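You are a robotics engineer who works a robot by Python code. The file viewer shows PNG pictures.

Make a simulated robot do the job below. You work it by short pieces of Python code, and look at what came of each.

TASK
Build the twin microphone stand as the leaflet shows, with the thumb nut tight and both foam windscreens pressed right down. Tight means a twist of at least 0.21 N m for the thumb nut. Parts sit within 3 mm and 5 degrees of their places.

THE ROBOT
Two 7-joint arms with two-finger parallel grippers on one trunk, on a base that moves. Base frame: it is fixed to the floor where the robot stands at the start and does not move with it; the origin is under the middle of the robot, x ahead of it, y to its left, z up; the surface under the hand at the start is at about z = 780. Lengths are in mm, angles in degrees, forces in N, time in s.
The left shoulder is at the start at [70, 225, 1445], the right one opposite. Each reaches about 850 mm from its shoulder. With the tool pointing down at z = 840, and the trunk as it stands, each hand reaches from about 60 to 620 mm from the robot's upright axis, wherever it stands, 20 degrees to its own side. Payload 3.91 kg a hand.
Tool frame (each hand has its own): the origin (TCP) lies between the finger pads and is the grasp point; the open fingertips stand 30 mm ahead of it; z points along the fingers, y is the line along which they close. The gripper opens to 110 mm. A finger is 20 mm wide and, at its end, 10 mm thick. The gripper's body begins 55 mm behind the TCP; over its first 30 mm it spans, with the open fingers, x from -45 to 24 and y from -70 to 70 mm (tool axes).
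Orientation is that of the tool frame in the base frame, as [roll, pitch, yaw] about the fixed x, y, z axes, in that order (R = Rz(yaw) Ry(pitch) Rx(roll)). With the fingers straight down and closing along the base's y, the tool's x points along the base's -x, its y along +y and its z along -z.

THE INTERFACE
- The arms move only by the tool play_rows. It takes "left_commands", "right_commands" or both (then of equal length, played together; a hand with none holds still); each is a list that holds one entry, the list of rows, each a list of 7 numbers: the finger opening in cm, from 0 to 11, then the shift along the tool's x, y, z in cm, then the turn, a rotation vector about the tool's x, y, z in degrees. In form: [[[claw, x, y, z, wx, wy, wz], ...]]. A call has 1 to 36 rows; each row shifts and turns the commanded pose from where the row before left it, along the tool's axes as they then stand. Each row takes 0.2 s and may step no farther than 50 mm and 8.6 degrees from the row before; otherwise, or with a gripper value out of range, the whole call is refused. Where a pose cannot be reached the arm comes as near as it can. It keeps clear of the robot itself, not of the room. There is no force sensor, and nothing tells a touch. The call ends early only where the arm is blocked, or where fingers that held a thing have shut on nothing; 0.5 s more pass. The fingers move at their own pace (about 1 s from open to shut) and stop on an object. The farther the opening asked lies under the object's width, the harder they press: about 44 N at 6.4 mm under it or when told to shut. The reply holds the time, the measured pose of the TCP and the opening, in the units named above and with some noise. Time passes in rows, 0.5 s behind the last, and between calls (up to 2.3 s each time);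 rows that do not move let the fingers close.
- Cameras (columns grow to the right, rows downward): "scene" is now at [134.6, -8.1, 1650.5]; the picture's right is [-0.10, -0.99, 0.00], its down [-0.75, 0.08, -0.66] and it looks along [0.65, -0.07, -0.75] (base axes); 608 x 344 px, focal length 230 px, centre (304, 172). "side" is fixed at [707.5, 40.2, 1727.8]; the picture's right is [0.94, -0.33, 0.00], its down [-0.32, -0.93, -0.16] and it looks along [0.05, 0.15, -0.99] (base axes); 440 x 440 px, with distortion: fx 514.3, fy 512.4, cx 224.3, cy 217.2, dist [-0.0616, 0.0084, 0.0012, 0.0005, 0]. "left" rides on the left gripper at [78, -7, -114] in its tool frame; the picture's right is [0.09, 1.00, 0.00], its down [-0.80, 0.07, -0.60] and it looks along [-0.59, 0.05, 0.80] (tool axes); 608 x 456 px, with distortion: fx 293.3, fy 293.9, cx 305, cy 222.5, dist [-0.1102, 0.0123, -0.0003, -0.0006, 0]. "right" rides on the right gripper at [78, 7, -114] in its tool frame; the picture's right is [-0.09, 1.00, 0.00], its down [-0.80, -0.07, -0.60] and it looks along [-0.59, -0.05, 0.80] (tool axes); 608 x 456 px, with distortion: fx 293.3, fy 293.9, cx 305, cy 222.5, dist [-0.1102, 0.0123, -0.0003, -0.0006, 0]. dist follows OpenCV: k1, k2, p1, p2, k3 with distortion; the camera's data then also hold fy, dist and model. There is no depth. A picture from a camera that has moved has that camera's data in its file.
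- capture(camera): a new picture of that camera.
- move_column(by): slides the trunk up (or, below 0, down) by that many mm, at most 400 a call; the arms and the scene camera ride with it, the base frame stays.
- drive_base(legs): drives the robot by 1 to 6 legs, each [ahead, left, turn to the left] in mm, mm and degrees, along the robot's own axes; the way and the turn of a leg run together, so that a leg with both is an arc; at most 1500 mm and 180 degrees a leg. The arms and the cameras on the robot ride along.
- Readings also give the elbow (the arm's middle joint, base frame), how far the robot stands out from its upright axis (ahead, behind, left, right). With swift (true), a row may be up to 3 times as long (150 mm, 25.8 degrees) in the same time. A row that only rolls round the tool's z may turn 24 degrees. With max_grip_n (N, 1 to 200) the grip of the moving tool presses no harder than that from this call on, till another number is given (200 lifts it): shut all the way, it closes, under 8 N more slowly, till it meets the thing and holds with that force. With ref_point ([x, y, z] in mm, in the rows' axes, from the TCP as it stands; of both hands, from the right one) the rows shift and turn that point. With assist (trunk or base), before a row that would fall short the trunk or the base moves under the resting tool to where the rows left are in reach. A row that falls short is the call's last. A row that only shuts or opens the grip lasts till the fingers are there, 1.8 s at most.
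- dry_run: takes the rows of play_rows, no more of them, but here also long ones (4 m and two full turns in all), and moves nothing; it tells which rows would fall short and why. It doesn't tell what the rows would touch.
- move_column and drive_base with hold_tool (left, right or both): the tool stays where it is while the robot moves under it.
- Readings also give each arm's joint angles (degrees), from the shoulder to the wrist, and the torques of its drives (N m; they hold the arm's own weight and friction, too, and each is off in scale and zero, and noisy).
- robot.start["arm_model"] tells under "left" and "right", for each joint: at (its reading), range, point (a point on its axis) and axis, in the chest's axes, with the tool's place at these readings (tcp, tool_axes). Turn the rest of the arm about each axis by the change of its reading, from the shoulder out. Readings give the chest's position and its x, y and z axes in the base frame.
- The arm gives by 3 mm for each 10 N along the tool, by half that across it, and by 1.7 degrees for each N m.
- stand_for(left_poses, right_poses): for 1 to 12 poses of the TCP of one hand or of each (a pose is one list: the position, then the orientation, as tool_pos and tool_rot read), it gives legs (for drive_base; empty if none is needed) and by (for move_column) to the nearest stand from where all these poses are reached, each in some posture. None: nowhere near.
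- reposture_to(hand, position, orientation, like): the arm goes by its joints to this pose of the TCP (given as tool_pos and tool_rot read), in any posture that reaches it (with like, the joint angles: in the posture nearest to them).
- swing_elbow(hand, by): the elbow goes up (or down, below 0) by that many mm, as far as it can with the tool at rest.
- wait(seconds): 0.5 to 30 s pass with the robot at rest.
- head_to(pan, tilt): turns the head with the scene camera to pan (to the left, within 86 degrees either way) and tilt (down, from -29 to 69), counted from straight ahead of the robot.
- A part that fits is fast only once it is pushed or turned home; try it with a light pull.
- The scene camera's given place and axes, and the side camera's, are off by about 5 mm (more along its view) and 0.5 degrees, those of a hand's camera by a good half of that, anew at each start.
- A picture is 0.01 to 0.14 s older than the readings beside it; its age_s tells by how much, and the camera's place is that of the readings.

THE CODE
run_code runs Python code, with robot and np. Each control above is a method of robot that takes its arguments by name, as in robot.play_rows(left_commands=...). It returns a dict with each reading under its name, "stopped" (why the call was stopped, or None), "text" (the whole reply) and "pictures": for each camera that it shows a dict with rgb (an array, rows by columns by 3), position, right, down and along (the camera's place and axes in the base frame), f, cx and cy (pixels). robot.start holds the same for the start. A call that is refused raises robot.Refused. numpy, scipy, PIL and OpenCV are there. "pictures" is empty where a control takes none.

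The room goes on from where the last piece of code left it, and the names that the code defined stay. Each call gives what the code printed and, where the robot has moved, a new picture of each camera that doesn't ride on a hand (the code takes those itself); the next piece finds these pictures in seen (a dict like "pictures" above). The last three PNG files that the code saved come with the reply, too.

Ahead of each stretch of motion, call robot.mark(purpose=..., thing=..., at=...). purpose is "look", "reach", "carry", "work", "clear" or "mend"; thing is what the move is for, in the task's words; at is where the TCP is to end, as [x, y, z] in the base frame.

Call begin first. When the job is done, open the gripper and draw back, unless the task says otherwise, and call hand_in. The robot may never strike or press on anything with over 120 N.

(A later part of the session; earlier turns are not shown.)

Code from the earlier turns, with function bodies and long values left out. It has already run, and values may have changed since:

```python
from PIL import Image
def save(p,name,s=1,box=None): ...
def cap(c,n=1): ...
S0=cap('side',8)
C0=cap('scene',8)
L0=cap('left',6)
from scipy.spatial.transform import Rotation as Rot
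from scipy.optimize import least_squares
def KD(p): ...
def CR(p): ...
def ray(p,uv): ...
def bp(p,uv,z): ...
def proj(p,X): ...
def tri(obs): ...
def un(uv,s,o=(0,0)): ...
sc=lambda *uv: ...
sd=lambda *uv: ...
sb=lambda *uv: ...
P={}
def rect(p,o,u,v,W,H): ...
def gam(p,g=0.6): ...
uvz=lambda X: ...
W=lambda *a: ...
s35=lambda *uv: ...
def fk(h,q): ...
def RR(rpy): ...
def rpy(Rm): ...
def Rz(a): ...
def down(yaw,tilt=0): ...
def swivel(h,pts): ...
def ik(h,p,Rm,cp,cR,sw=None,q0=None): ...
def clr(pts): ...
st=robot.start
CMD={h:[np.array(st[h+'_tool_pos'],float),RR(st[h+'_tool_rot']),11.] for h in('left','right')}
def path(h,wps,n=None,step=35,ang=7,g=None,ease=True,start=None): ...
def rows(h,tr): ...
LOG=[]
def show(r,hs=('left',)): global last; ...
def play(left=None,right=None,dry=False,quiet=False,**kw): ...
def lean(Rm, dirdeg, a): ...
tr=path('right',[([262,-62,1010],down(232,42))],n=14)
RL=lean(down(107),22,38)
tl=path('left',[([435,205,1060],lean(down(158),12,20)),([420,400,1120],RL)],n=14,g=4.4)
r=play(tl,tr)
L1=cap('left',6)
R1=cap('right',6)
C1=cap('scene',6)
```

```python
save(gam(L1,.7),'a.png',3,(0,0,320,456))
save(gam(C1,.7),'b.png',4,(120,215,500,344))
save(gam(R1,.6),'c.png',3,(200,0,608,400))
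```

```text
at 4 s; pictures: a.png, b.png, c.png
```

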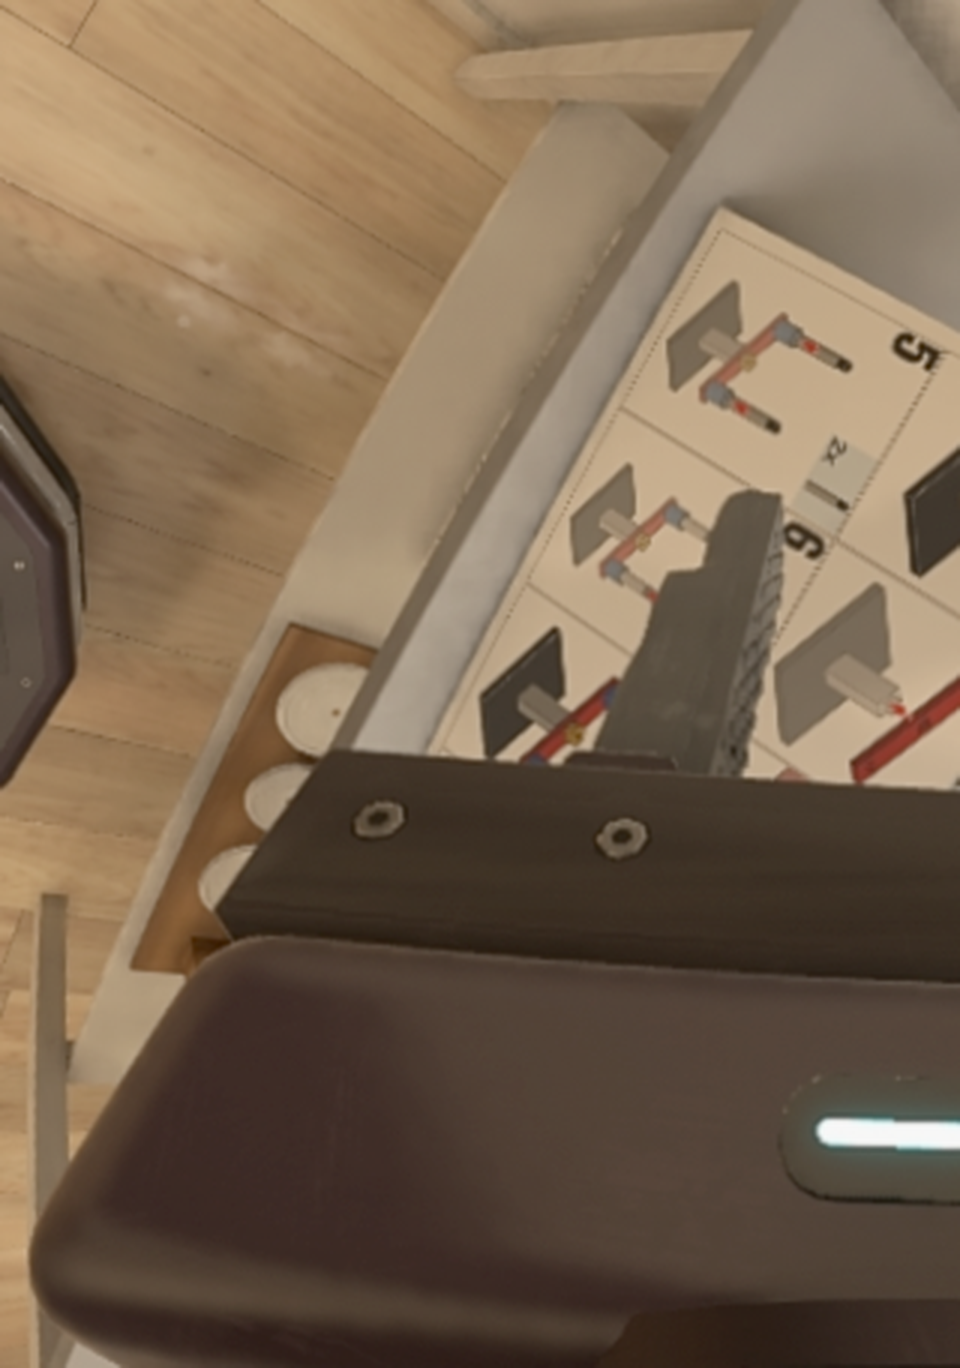

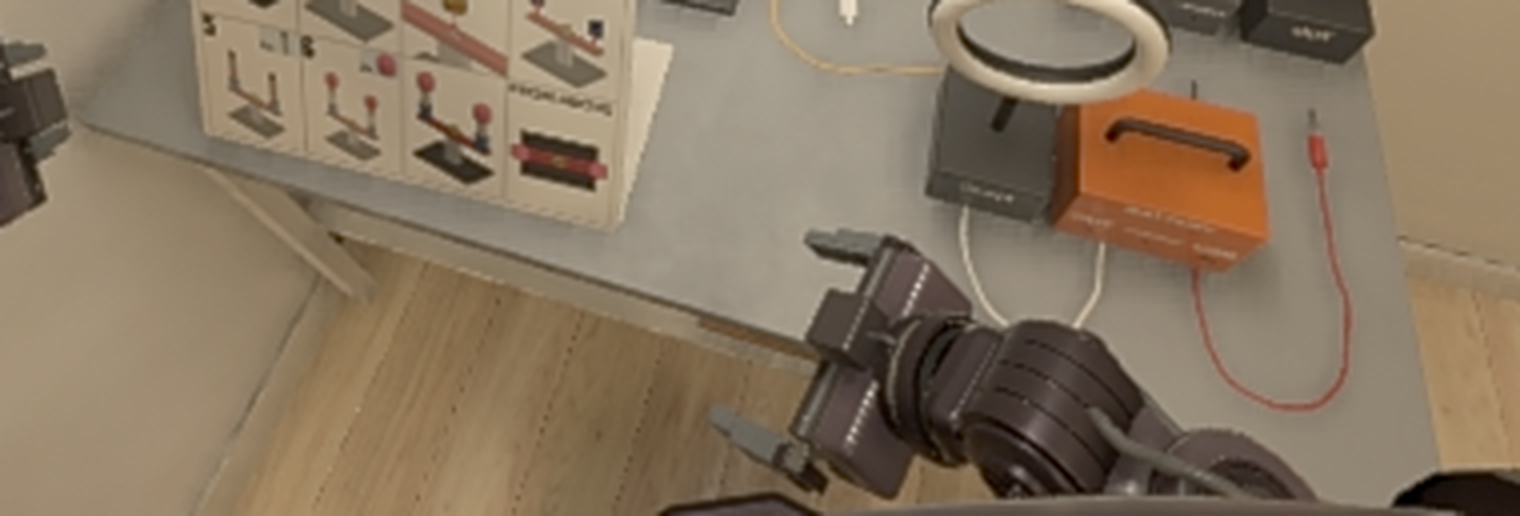

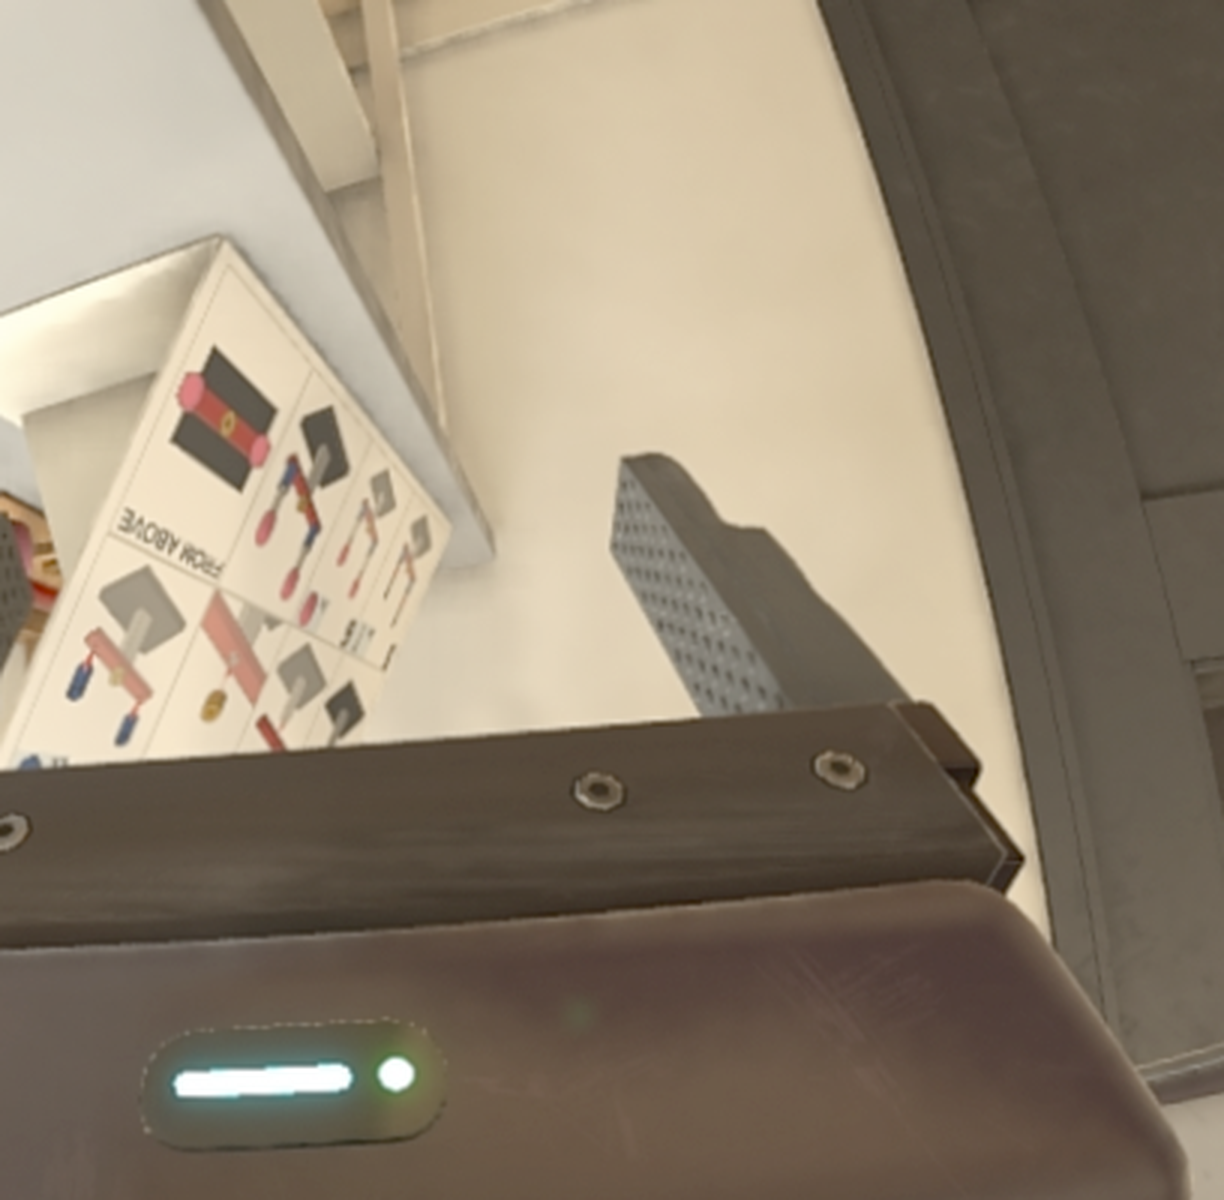

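```python
l3=lambda *uv:un(uv,3);c4=lambda *uv:un(uv,4,(120,215));r3=lambda *uv:un(uv,3,(200,0))
for n,o in [('traycorner',[(L1,l3(291,624)),(C1,c4(697,322))]),('traycorner2',[(L1,l3(131,969)),(C0,s35(975,672))]),('legfoot',[(L1,l3(457,75)),(C1,c4(362,303))]),('tabcorner',[(R1,r3(494,558)),(S0,sd(219,156)),(C1,c4(78,120))]),('TL',[(L1,un((552,222),1.3)),(S0,sd(386,153))]),('basecorner',[(R1,un((888,181),1.3)-[608,0]),(S0,sd(782,1115))])]:
    X,e=tri(o);print(n,X,uvz(X),e)
for z in (150,200,250,300):
    print(z,'shelf edge',[uvz(bp(L1,l3(*a),z)).round() for a in[(555,105),(290,572),(70,1075)]],[uvz(bp(C1,c4(*a),z)).round() for a in[(345,238),(700,345)]])
    print('   base',[bp(L1,l3(*a),z).round() for a in[(0,465),(68,550),(76,670),(0,785)]])
print('low',[bp(L1,l3(*a),60).round() for a in[(0,380),(80,495),(86,605)]])
S1=cap('side',4);save(gam(S1,.45),'b.png',5,(0,270,100,440))
for z in (200,300,400):print([bp(S1,np.array(a),z).round() for a in[(0,303),(20,304),(42,311)]])
print([ (R1['position'],ray(R1,r3(*a))) for a in[(820,0),(950,420),(1050,930),(1150,1095)]])
```

```text
traycorner [437.31  14.59 319.41] [407.36 159.73 319.41] [array([1.9, 0.5]), array([-0.1,  1.1])]
traycorner2 [ 277.69 -386.06  322.23] [ 390.63 -271.22  322.23] [array([2.1, 0.2]), array([0. , 1.4])]
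legfoot [585.19 545.42  51.96] [369.56 709.48  51.96] [array([0.2, 0.1]), array([-0. ,  0.1])]
tabcorner [583.91 604.03 767.74] [348.79 764.3  767.74] [array([2.7, 0.4]), array([2.4, 0.4]), array([ 1. , -0.6])]
TL [ 692.22  416.83 1042.23] [ 513.37  623.99 1042.23] [array([ 1.2, -0.8]), array([0.1, 1.3])]
basecorner [ 725.69 -100.49  791.7 ] [717.61 147.52 791.7 ] [array([-0.5, -0. ]), array([-0.2, -0.4])]
150 shelf edge [array([446., 730., 150.]), array([425., 149., 150.]), array([ 400., -615.,  150.])] [array([433., 740., 150.]), array([421., 164., 150.])]
   base [array([193., 103., 150.]), array([245.,  19., 150.]), array([ 244., -115.,  150.]), array([ 162., -251.,  150.])]
200 shelf edge [array([432., 720., 200.]), array([412., 167., 200.]), array([ 389., -561.,  200.])] [array([423., 717., 200.]), array([411., 160., 200.])]
   base [array([199., 119., 200.]), array([249.,  39., 200.]), array([248., -89., 200.]), array([ 170., -218.,  200.])]
250 shelf edge [array([419., 711., 250.]), array([400., 185., 250.]), array([ 377., -507.,  250.])] [array([413., 693., 250.]), array([401., 155., 250.])]
   base [array([206., 136., 250.]), array([253.,  60., 250.]), array([252., -62., 250.]), array([ 177., -185.,  250.])]
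300 shelf edge [array([405., 702., 300.]), array([387., 203., 300.]), array([ 366., -453.,  300.])] [array([403., 670., 300.]), array([391., 151., 300.])]
   base [array([212., 152., 300.]), array([257.,  80., 300.]), array([256., -36., 300.]), array([ 185., -152.,  300.])]
low [array([186., 161.,  60.]), array([252.,  45.,  60.]), array([252., -82.,  60.])]
[array([ 73., 244., 200.]), array([130., 222., 200.]), array([187., 181., 200.])]
[array([115., 231., 300.]), array([168., 210., 300.]), array([221., 172., 300.])]
[array([156., 218., 400.]), array([206., 198., 400.]), array([255., 163., 400.])]
[(array([ 174.1, -160.5, 1042.9]), array([ 0.01,  0.73, -0.68])), (array([ 174.1, -160.5, 1042.9]), array([ 0.01,  0.94, -0.35])), (array([ 174.1, -160.5, 1042.9]), array([0.01, 0.99, 0.13])), (array([ 174.1, -160.5, 1042.9]), array([-0.05,  0.96,  0.26]))]
at 4 s; pictures: b.png
```

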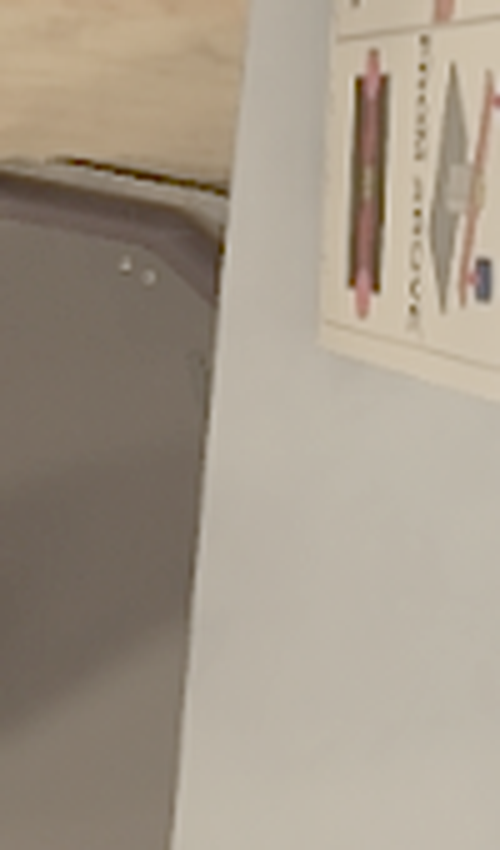

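```python
goal=W(95,285,0)[:2]-np.array([3,2.2]);th=np.radians(-50)
Vm=np.array([[np.sin(th),-(1-np.cos(th))],[1-np.cos(th),np.sin(th)]])/th
al=np.linalg.solve(Vm,goal);print(goal,al)
robot.mark(purpose='reach',thing='red bar',at=W(662,417,1120).tolist())
r=robot.drive_base(legs=[[float(al[0]),float(al[1]),-50]]);print(r['text'])
def sync(r,hs=('left','right')):
    for h in hs: CMD[h][0]=np.array(r[h+'_tool_pos'],float);CMD[h][1]=RR(r[h+'_tool_rot'])
sync(r);show(r,('left','right'));print(uvz(r['chest position']))
L2=cap('left',6);R2=cap('right',6)
save(L2,'a.png',2);save(R2,'b.png',2)
```

```text
[181.69 234.74] [ 67.58 298.93]
time: 6.7
left_tool_pos: [755.8, 163.6, 1122.2]
left_tool_rot: [142.1, -3.0, 57.5]
left_gripper_width: 43.8
left_joint angles: [-10.7, -5.2, 38.7, 127.4, -49.1, -73.2, -59.2]
left_joint torques: [5.31, 3.05, 0.19, 8.35, 0.65, 0.53, -0.21]
left_elbow: [362.5, 343.8, 1147.8]
right_tool_pos: [299.7, -9.2, 1011.5]
right_tool_rot: [179.8, 41.8, -178.6]
right_gripper_width: 110.0
right_joint angles: [-49.8, 2.8, -4.0, 128.9, -38.9, -40.8, -11.6]
right_joint torques: [-2.15, -1.23, -1.08, 8.2, -0.21, 0.59, 0.04]
right_elbow: [-96.1, 189.8, 1236.7]
trunk travel left (down, up): [-940.0, 0.0]
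robot x, y, heading: [182.1, 232.9, -50.3]
stands out: [464.0, 265.0, 469.0, 288.0]
chest position: [182.7, 231.1, 1445.3]
chest axes: [[0.6389, -0.7693, -0.0008], [0.7693, 0.6389, 0.0], [0.0005, -0.0007, 1.0]]
head pan, tilt: [-5.8, 48.8]
t 6.7 stopped None
left uvz [ 657.84  406.51 1122.2 ] err [0. 0. 0.] rerr [0. 0. 0.] w 43.8 
  q [-10.7, -5.2, 38.7, 127.4, -49.1, -73.2, -59.2] sw 1 elb [ 227.  445. 1148.] 
  tq [5.31, 3.05, 0.19, 8.35, 0.65, 0.53, -0.21] chest [182.7, 231.1, 1445.3]
right uvz [ 285.58   91.37 1011.5 ] err [0. 0. 0.] rerr [0. 0. 0.] w 110.0 
  q [-49.8, 2.8, -4.0, 128.9, -38.9, -40.8, -11.6] sw -20 elb [-154.  147. 1237.] 
  tq [-2.15, -1.23, -1.08, 8.2, -0.21, 0.59, 0.04] chest [182.7, 231.1, 1445.3]
[  95.08  278.83 1445.3 ]
at 7 s; pictures: scene, side, a.png, b.png
```

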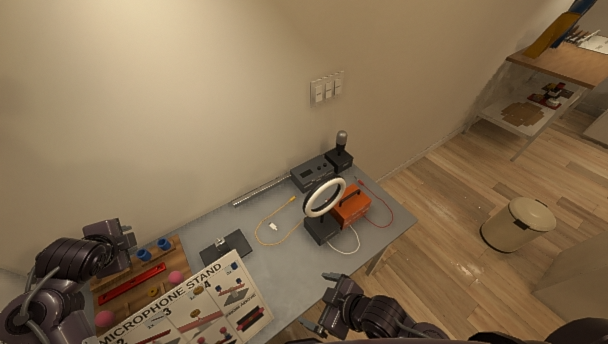

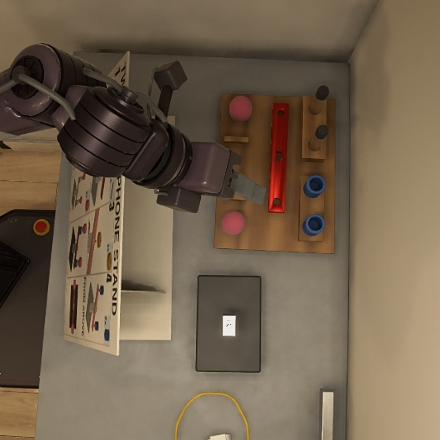

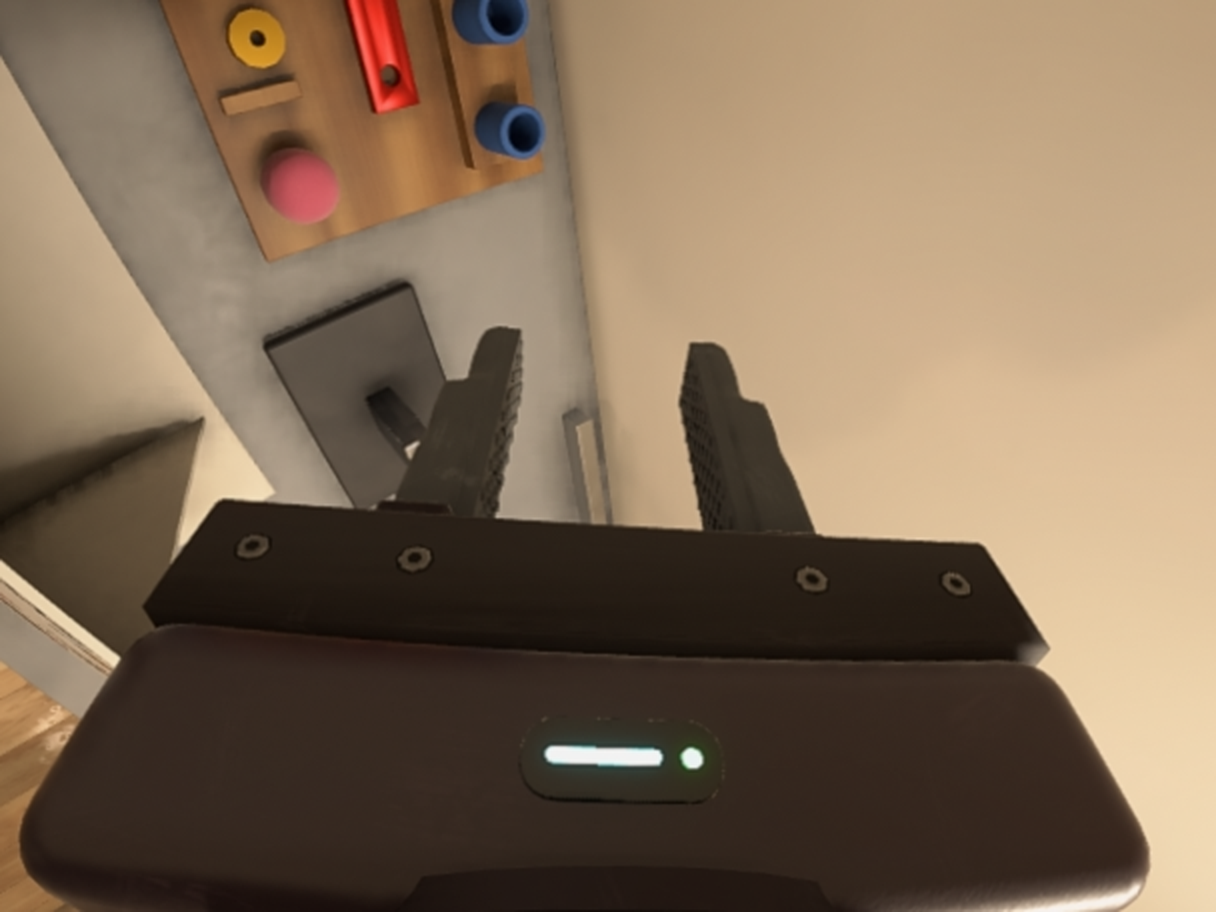

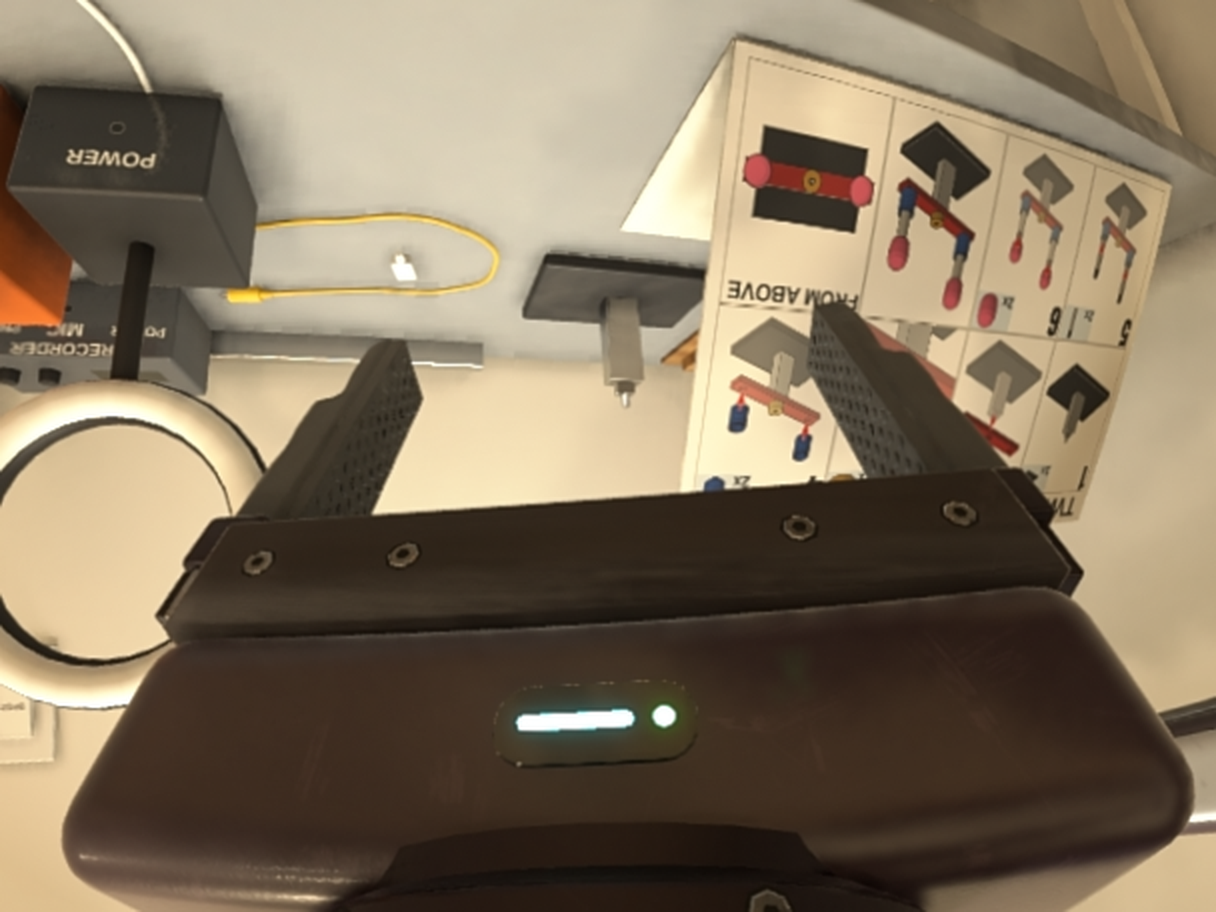

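```python
L2b=cap('left',4);R2b=cap('right',4)
for h,p in(('left',L2),('left',L2b),('right',R2),('right',R2b)):
    Rt=RR(last[h+'_tool_rot']);print(p['position'],Rt.T@(p['position']-last[h+'_tool_pos']),np.round(Rt.T@CR(p),4).T.tolist())
def fkw(r,h='left'):
    cR=np.array(r['chest axes']).T;t,Rt,pts,ax=fk(h,r[h+'_joint angles']);return cR@t+r['chest position'],cR@Rt
for rr in [st]+LOG:
    for h in('left','right'): print(h,fkw(rr,h)[0]-rr[h+'_tool_pos'])
cp=np.array(last['chest position']);cR=np.array(last['chest axes']).T
def chk(u,v,z,Rm,dz=0,sws=(0,70,90)):
    for sw in sws:
        q,e,pts=ik('left',W(u,v,z),Rm,cp+[0,0,dz],cR,sw,[20,45,-30,70,-55,-35,0] if sw>20 else None);print((u,v,z),sw,q.round(),round(e,1),'elb',uvz(pts[3]).round(),'clr',round(clr(pts)))
chk(752,512,950,down(67.5));chk(752,512,820,down(67.5),-60);chk(678,492,820,down(67.5),-60);chk(660,203,950,down(70),-60)
tl=path('left',[(W(725,470,1040),lean(down(64),-25,14)),(W(752,512,950),down(67.5))])
print(len(tl));play(tl,dry=True)
```

```text
[ 732.3  267.  1211.1] [  79.13   -7.34 -113.28] [[0.0875, 0.9962, 0.0016], [-0.801, 0.0713, -0.5943], [-0.5922, 0.0507, 0.8042]]
[ 732.3  267.  1211.1] [  79.13   -7.34 -113.28] [[0.0875, 0.9962, 0.0016], [-0.801, 0.0713, -0.5943], [-0.5922, 0.0507, 0.8042]]
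[ 166.3   -5.1 1041.9] [  79.08    7.75 -111.46] [[-0.0889, 0.996, -0.0012], [-0.7996, -0.0721, -0.5962], [-0.594, -0.052, 0.8028]]
[ 166.3   -5.1 1041.9] [  79.08    7.75 -111.46] [[-0.0889, 0.996, -0.0012], [-0.7996, -0.0721, -0.5962], [-0.594, -0.052, 0.8028]]
left [-2.97 -0.33  1.93]
right [-3.28  1.22  2.01]
left [-2.8  -0.5   0.02]
right [-3.27 -0.27 -0.12]
left [-1.05  3.54  1.38]
right [-0.26  2.89  0.8 ]
(752, 512, 950) 0 [  17.   14.   37.   65.   -0.  -88. -101.] 0.0 elb [ 397.  458. 1175.] clr 116
(752, 512, 950) 70 [ 25.  47.  -9.  46. -74. -42.  -9.] 0.0 elb [ 470.  569. 1266.] clr 203
(752, 512, 950) 90 [ 32.  54. -33.  47. -72. -25.   1.] 0.0 elb [ 486.  582. 1298.] clr 231
(752, 512, 820) 0 [  20.   16.   36.   49.   -0.  -75. -102.] 0.0 elb [ 414.  461. 1124.] clr 42
(752, 512, 820) 70 [ 28.  39.  -7.  30. -57. -44. -29.] 0.0 elb [ 473.  534. 1189.] clr 112
(752, 512, 820) 90 [ 34.  42. -26.  27. -60. -31. -19.] 0.0 elb [ 489.  534. 1207.] clr 132
(678, 492, 820) 0 [   6.    5.   38.   72.   -0.  -80. -100.] 0.0 elb [ 330.  447. 1092.] clr 5
(678, 492, 820) 70 [  8.  44.  -7.  59. -65. -40.  -6.] 0.0 elb [ 414.  590. 1171.] clr 81
(678, 492, 820) 90 [ 15.  53. -30.  61. -62. -25.   7.] 0.0 elb [ 443.  606. 1208.] clr 110
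(660, 203, 950) 0 [ 15.  -0.  -0.  84.   0. -99. -60.] 0.0 elb [ 352.  387. 1102.] clr 74
(660, 203, 950) 70 [ 54.  33. -61.  68. -84. -30.  55.] 0.5 elb [ 529.  457. 1240.] clr 174
(660, 203, 950) 90 [ 60.  35. -74.  69. -80. -21.  59.] 0.0 elb [ 542.  459. 1265.] clr 174
9
every row is in reach
at 7 s; pictures: scene, side
```

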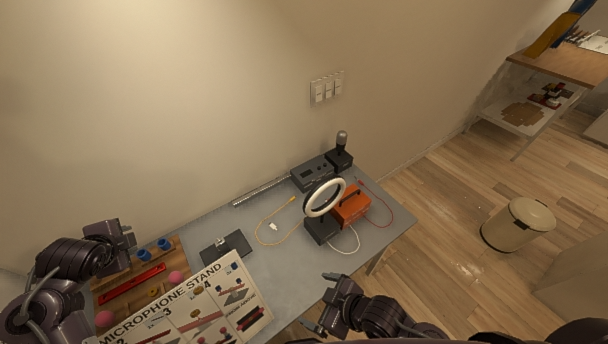

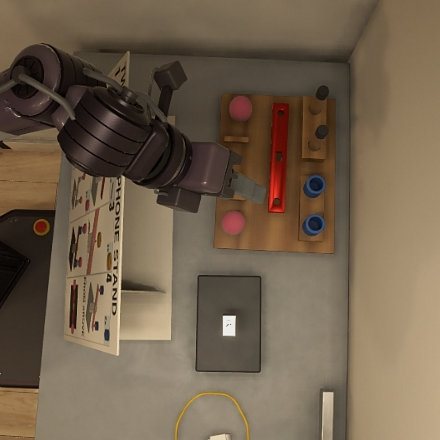

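```python
tl=path('left',[(W(725,480,1055),lean(down(63),-25,25)),(W(755,530,975),lean(down(67.5),-15,15))])
robot.mark(purpose='reach',thing='red bar',at=W(755,530,975).tolist())
r=play(tl)
L3=cap('left',4)
r=robot.swing_elbow(hand='left',by=150);show(r);print(r['text'][:300])
L4=cap('left',4)
save(L4,'a.png',2)
```

```text
t 9.6 stopped None
left uvz [756.37 531.78 973.1 ] err [ 1.37  1.78 -1.9 ] rerr [ 0.17  0.17 -0.25] w 43.8 
  q [6.4, 17.3, 41.2, 76.9, -41.3, -74.3, -63.0] sw 14 elb [ 362.  499. 1168.] 
  tq [8.57, 7.59, 1.49, 9.45, 0.26, 0.09, -0.14] chest [184.9, 232.4, 1444.3]
t 11.8 stopped None
left uvz [756.81 531.73 973.  ] err [ 1.81  1.73 -2.  ] rerr [-0.04 -0.12  0.04] w 43.8 
  q [7.9, 64.8, -19.7, 73.5, -56.6, -25.8, 7.9] sw 91 elb [ 437.  648. 1314.] 
  tq [8.18, 10.66, 7.45, 2.56, 0.73, -0.06, -0.21] chest [184.8, 232.6, 1444.7]
time: 11.8
left_tool_pos: [890.9, 248.6, 973.0]
left_tool_rot: [165.0, -1.9, 67.8]
left_gripper_width: 43.8
left_joint angles: [7.9, 64.8, -19.7, 73.5, -56.6, -25.8, 7.9]
left_joint torques: [8.18, 10.66, 7.45, 2.56, 0.73, -0.06, -0.21]
left_elbow: [628.6, 464.8, 1314.3]
right_tool_pos: [300.2, -7.6
at 12 s; pictures: scene, side, a.png
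```

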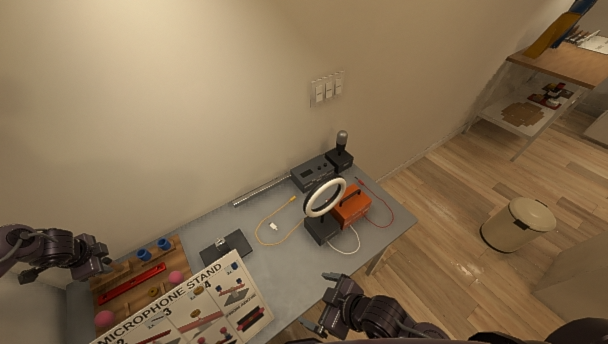

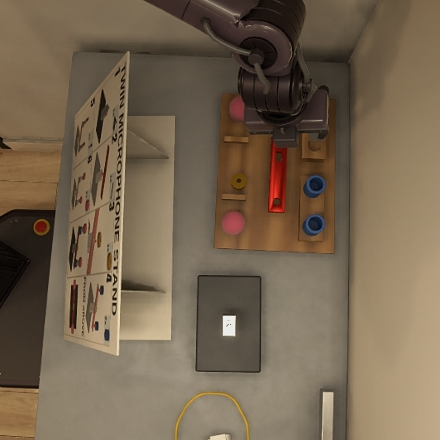

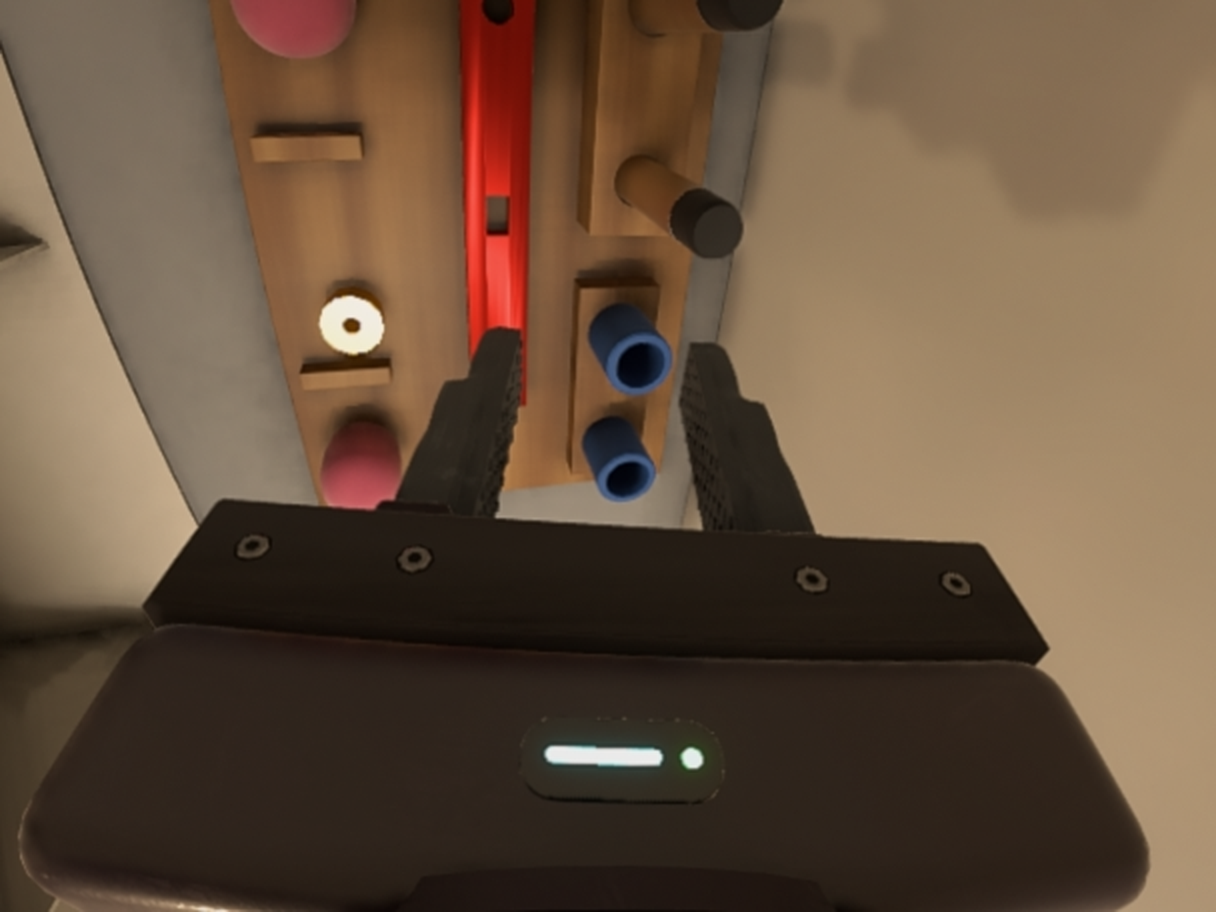

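```python
save(L4,'a.png',4,(100,0,400,270));save(L2b,'b.png',4,(70,0,330,260))
h2=lambda *uv:un(uv,2)
for n,o in [('nut',[(L4,h2(352,324)),(L2b,h2(257,38)),(S0,sb(342,740))]),('clip1',[(L4,h2(639,362)),(S0,sb(884,766))]),('clip2',[(L4,h2(625,476)),(L2b,h2(521,133)),(S0,sb(879,1040))]),('mic2',[(L4,h2(716,230)),(S0,sb(930,390)),(C0,sc(449,104))])]:
    X,e=tri(o);print(n,uvz(X),e)
    X,e=tri(o[:2]);print(n,uvz(X),e)
print(uvz(L4['position']),uvz(L3['position']),uvz(L2b['position']))
```

```text
nut [675.21 491.46 800.13] [array([ 1.6, -0.1]), array([ 1.4, -0.5]), array([-1.6, -0. ])]
nut [673.65 491.36 799.75] [array([0., 0.]), array([-0., -0.])]
clip1 [811.59 475.95 838.5 ] [array([ 3. , -0.5]), array([-1.7,  0.4])]
clip1 [811.59 475.95 838.5 ] [array([ 3. , -0.5]), array([-1.7,  0.4])]
clip2 [807.55 405.09 837.04] [array([ 2., -1.]), array([ 1.5, -0.5]), array([-2.5,  0.8])]
clip2 [804.66 405.24 838.24] [array([-0.2, -0.1]), array([0.1, 0. ])]
mic2 [812.19 558.08 901.69] [array([ 2.1, -2.2]), array([-2.6, -1.7]), array([ 1.2, -0.2])]
mic2 [815.47 555.85 896.57] [array([ 3., -1.]), array([-1.2,  0.6])]
[ 724.12  607.57 1083.5 ] [ 724.06  607.76 1082.2 ] [ 601.17  496.13 1211.1 ]
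at 12 s; pictures: a.png, b.png
```

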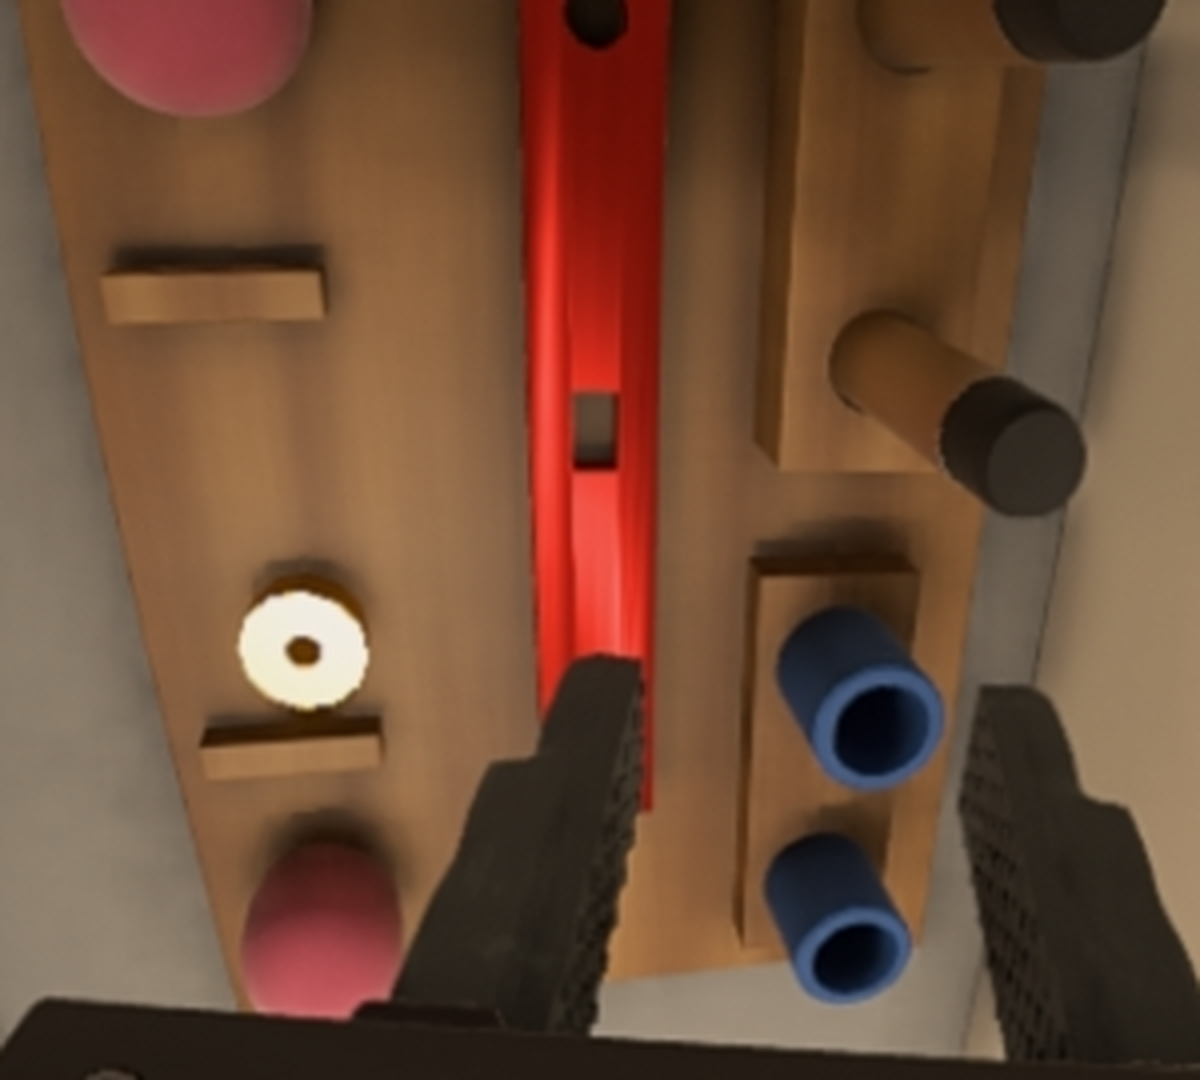

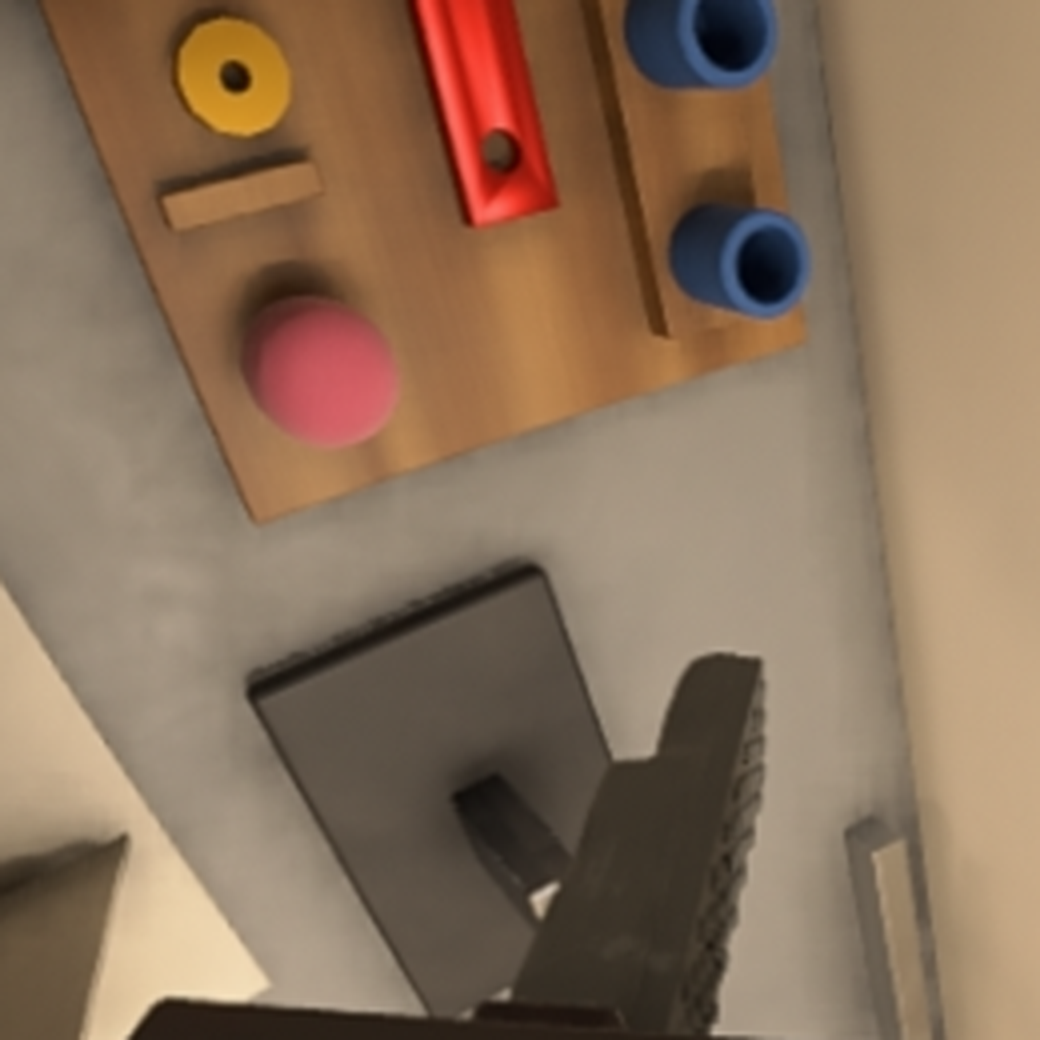

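```python
from PIL import ImageDraw
def zoom(p,c,half=20,s=14,g=0.7,pts=None,grid=True):
    x0,y0=int(round(c[0]))-half,int(round(c[1]))-half
    im=Image.fromarray(gam(p,g)).crop((x0,y0,x0+2*half,y0+2*half)).resize((2*half*s,2*half*s),Image.BICUBIC)
    d=ImageDraw.Draw(im)
    if grid:
        st_=5 if half<=25 else 10
        for k in range(2*half):
            if (x0+k)%st_==0: d.line([((k+.5)*s,0),((k+.5)*s,8)],fill='cyan');d.text(((k+.5)*s-8,9),str(x0+k),fill='cyan')
            if (y0+k)%st_==0: d.line([(0,(k+.5)*s),(8,(k+.5)*s)],fill='cyan');d.text((10,(k+.5)*s-5),str(y0+k),fill='cyan')
            for j in range(2*half):
                if (x0+k)%st_==0 and (y0+j)%st_==0: d.point([((k+.5)*s,(j+.5)*s),((k+.5)*s+1,(j+.5)*s),((k+.5)*s,(j+.5)*s+1),((k+.5)*s+1,(j+.5)*s+1)],fill='cyan')
    if pts is not None:
        for a in np.array(pts).reshape(-1,2):
            x,y=(a[0]-x0+.5)*s,(a[1]-y0+.5)*s;d.ellipse([x-1,y-1,x+1,y+1],fill='lime')
    return np.array(im)
save(np.vstack([np.hstack([zoom(L0,(195,176),g=.5),zoom(L0,(403,190),g=.5)]),np.hstack([zoom(L2b,(257,178),g=.5),zoom(L2b,(346,186),g=.5)])]),'a.png')
NOM=dict(L0);NOM.update(position=np.array([78,-7,-113.5]),right=np.array([0.0872,0.9962,0]),down=np.array([-0.8012,0.0701,-0.5943]),along=np.array([-0.592,0.0518,0.8042]))
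for w in(109.9,43.8):
    for x in(10,0,-10): print(w,x,proj(NOM,[[x,-w/2,30],[x,w/2,30]]).round(1).tolist())
```

```text
109.9 10 [[204.0, 158.1], [406.2, 174.4]]
109.9 0 [[205.9, 174.9], [401.4, 190.0]]
109.9 -10 [[207.7, 190.6], [396.7, 204.7]]
43.8 10 [[265.9, 162.5], [347.4, 169.0]]
43.8 0 [[265.7, 179.1], [344.4, 185.2]]
43.8 -10 [[265.5, 194.7], [341.6, 200.4]]
at 12 s; pictures: a.png
```

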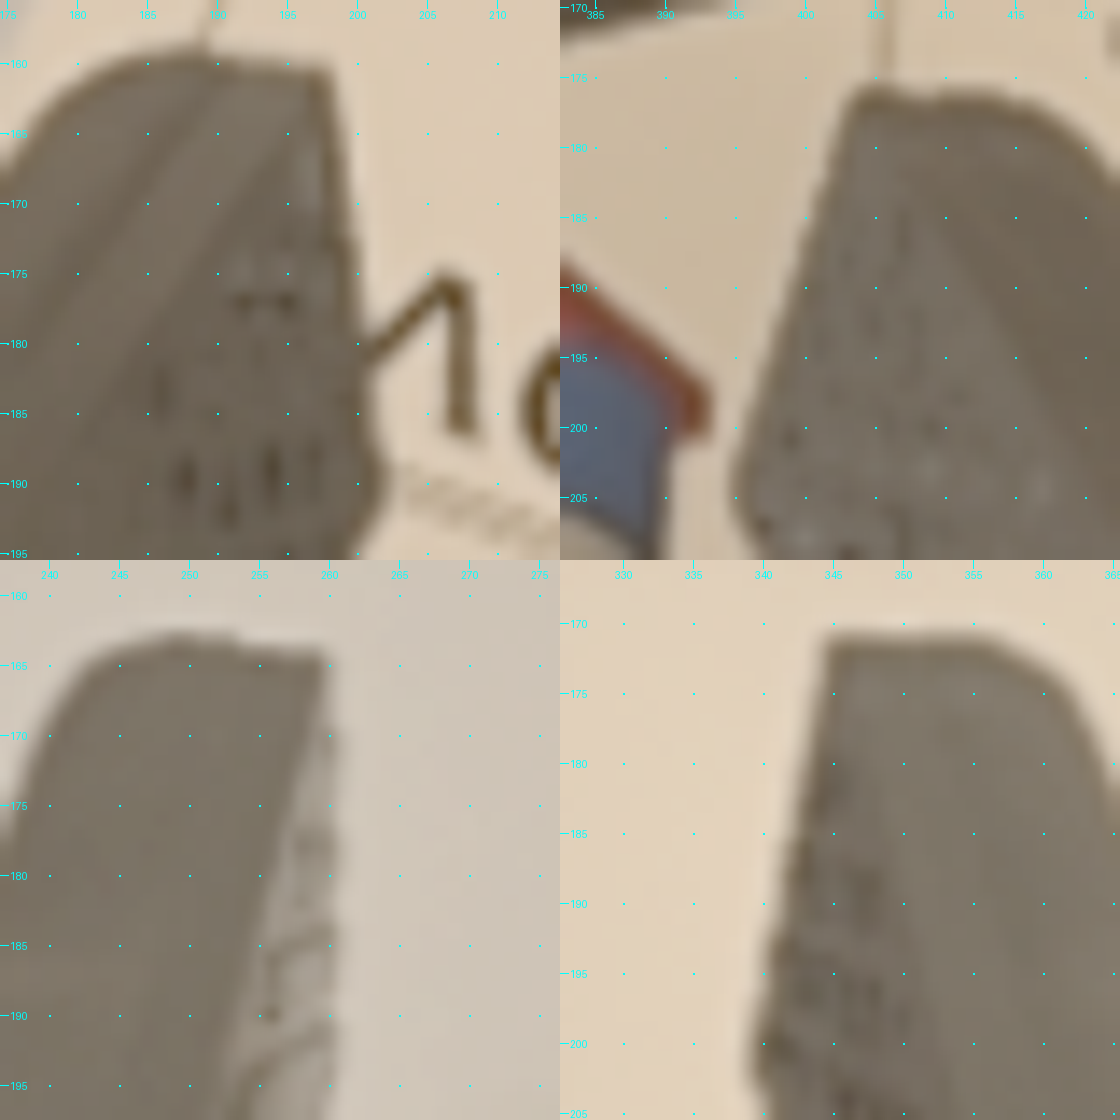

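```python
C0p=np.array([78,-7,-113.5]);C0R=CR(NOM)
def mkcam(p,pos,Rm):
    q=dict(p);q.update(position=np.array(pos),right=Rm[:,0],down=Rm[:,1],along=Rm[:,2]);return q
def toolcam(he): return mkcam(L0,C0p+he[:3],Rot.from_rotvec(np.radians(he[3:6])).as_matrix()@C0R)
FT=[(109.9,-1,1,(198.1,160)),(109.9,-1,-1,(202.3,190.5)),(109.9,1,1,(403.3,175.8)),(109.9,1,-1,(394.3,204.5)),(43.8,-1,1,(260,163.8)),(43.8,1,1,(344.4,170.6)),(43.8,1,-1,(338.8,200))]
def ftres(he):
    c=toolcam(he)
    return np.r_[np.concatenate([proj(c,[sx*he[6],sy*(w/2+he[7]),30+he[8]])-uv for w,sy,sx,uv in FT])/.4,he[:3]/2.5,he[3:6]/.25,he[8]/.5]
s=least_squares(ftres,np.r_[np.zeros(6),10,0,0]);HE=s.x;print(HE,s.fun)
def toolpose(p):  # tool pose implied by a left picture's data
    Rt=CR(p)@C0R.T;return p['position']-Rt@C0p,Rt
def camat(p,tp,Rt,he=None):
    c=toolcam(HE if he is None else he);return mkcam(p,tp+Rt@c['position'],Rt@CR(c))
def fix(p): return camat(p,*toolpose(p))
a4=lambda *uv:un(uv,4,(100,0));b4=lambda *uv:un(uv,4,(70,0))
A,B=fix(L4),fix(L2b)
for n,o in [('nut',[(A,a4(304,650)),(B,b4(234,76))]),('clip2',[(A,a4(853,953)),(B,b4(765,264))]),('barcorner',[(A,a4(652,811)),(B,b4(558,207))]),('rib',[(A,a4(205,780)),(B,b4(175,230))]),('rib',[(A,a4(382,765)),(B,b4(323,191))]),('block',[(A,a4(744,949)),(B,b4(670,338))])]:
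    X,e=tri(o);print(n,uvz(X),e)
for z in(794,797):
    print([uvz(bp(A,a4(*a),z)) for a in[(573,392),(618,392),(574,470),(617,468),(520,5),(673,5),(540,700),(652,811)]])
print([uvz(bp(A,a4(*a),838)) for a in[(877,727),(812,727),(943,727)]],[uvz(bp(A,a4(*a),898)) for a in[(1034,460),(987,460),(1086,460),(1030,516)]])
print('tray',tri([(B,b4(257,522)),(S0,sb(166,1210))]),uvz(tri([(B,b4(257,522)),(S0,sb(166,1210))])[0]))
```

```text
[ 0.39  2.15  0.4  -0.1  -0.01  0.05  9.44  0.74 -0.02] [ 0.36 -0.47 -0.36 -0.14 -0.27 -0.09  0.24 -0.11  0.03  0.46 -0.31 -0.09  0.41  0.44  0.16  0.86  0.16 -0.39 -0.05  0.18 -0.03]
nut [676.22 491.4  800.37] [array([0.2, 0.1]), array([-0.2, -0.1])]
clip2 [807.92 405.6  839.51] [array([0.2, 0.1]), array([-0.2, -0. ])]
barcorner [759.2  433.02 797.51] [array([0.1, 0.1]), array([-0.1, -0. ])]
rib [645.   458.69 799.82] [array([0.3, 0.2]), array([-0.3, -0.1])]
rib [688.9  456.58 797.9 ] [array([0.1, 0.1]), array([-0.2, -0.1])]
block [784.62 382.51 802.13] [array([0.1, 0. ]), array([-0.1, -0. ])]
[array([746.24, 547.04, 794.  ]), array([756.72, 546.61, 794.  ]), array([745.15, 528.83, 794.  ]), array([755.5 , 528.75, 794.  ]), array([740.44, 625.25, 794.  ]), array([771.79, 625.84, 794.  ]), array([731.46, 469.02, 794.  ]), array([759.5 , 430.96, 794.  ])]
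[array([746.03, 547.67, 797.  ]), array([756.4 , 547.24, 797.  ]), array([744.95, 529.65, 797.  ]), array([755.2 , 529.57, 797.  ]), array([740.29, 625.07, 797.  ]), array([771.32, 625.65, 797.  ]), array([731.4 , 470.45, 797.  ]), array([759.16, 432.8 , 797.  ])]
[array([810.95, 474.79, 838.  ]), array([794.32, 476.49, 838.  ]), array([828.46, 473.02, 838.  ])] [array([815.49, 555.77, 898.  ]), array([806.83, 555.99, 898.  ]), array([825.35, 555.55, 898.  ]), array([816.04, 546.01, 898.  ])]
tray (array([718.97, 135.79, 781.59]), [array([ 0.1, -0.1]), array([-0.1,  0. ])]) [632.4  368.   781.59]
at 12 s; pictures: none, as the robot has not moved
```

```python
robot.mark(purpose='reach',thing='red bar',at=W(749,510,865).tolist())
r=robot.move_column(by=-65);sync(r);show(r)
L5=cap('left',4)
tp,Rt=toolpose(L5);CMD['left'][0]=(CMD['left'][0]+tp)/2;CMD['left'][1]=Rot.from_matrix([Rt,CMD['left'][1]]).mean().as_matrix()
tl=path('left',[(W(749,510,865),down(67.1))],n=5)
r=play(tl)
L6=cap('left',4);save(L6,'a.png',3,(100,0,500,300));print(uvz(toolpose(L6)[0]),rpy(toolpose(L6)[1]))
```

```text
t 13.2 stopped None
left uvz [755.09 530.91 909.  ] err [0. 0. 0.] rerr [0. 0. 0.] w 43.8 
  q [8.3, 65.3, -20.8, 73.7, -56.3, -25.2, 8.4] sw 92 elb [ 438.  650. 1252.] 
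  tq [8.95, 10.63, 6.94, 2.58, 0.76, -0.14, -0.22] chest [183.7, 232.7, 1379.5]
t 14.5 stopped None
left uvz [751.02 511.54 865.2 ] err [2.02 1.54 0.2 ] rerr [-0.19  0.21  0.3 ] w 43.8 
  q [29.5, 51.4, -28.5, 45.5, -69.9, -27.5, -2.6] sw 87 elb [ 482.  576. 1218.] 
  tq [10.69, 9.0, 4.82, 3.66, 0.05, 0.03, -0.18] chest [184.4, 231.7, 1378.8]
[751.39 511.02 865.33] [-179.85    0.18   67.39]
at 15 s; pictures: scene, side, a.png
```

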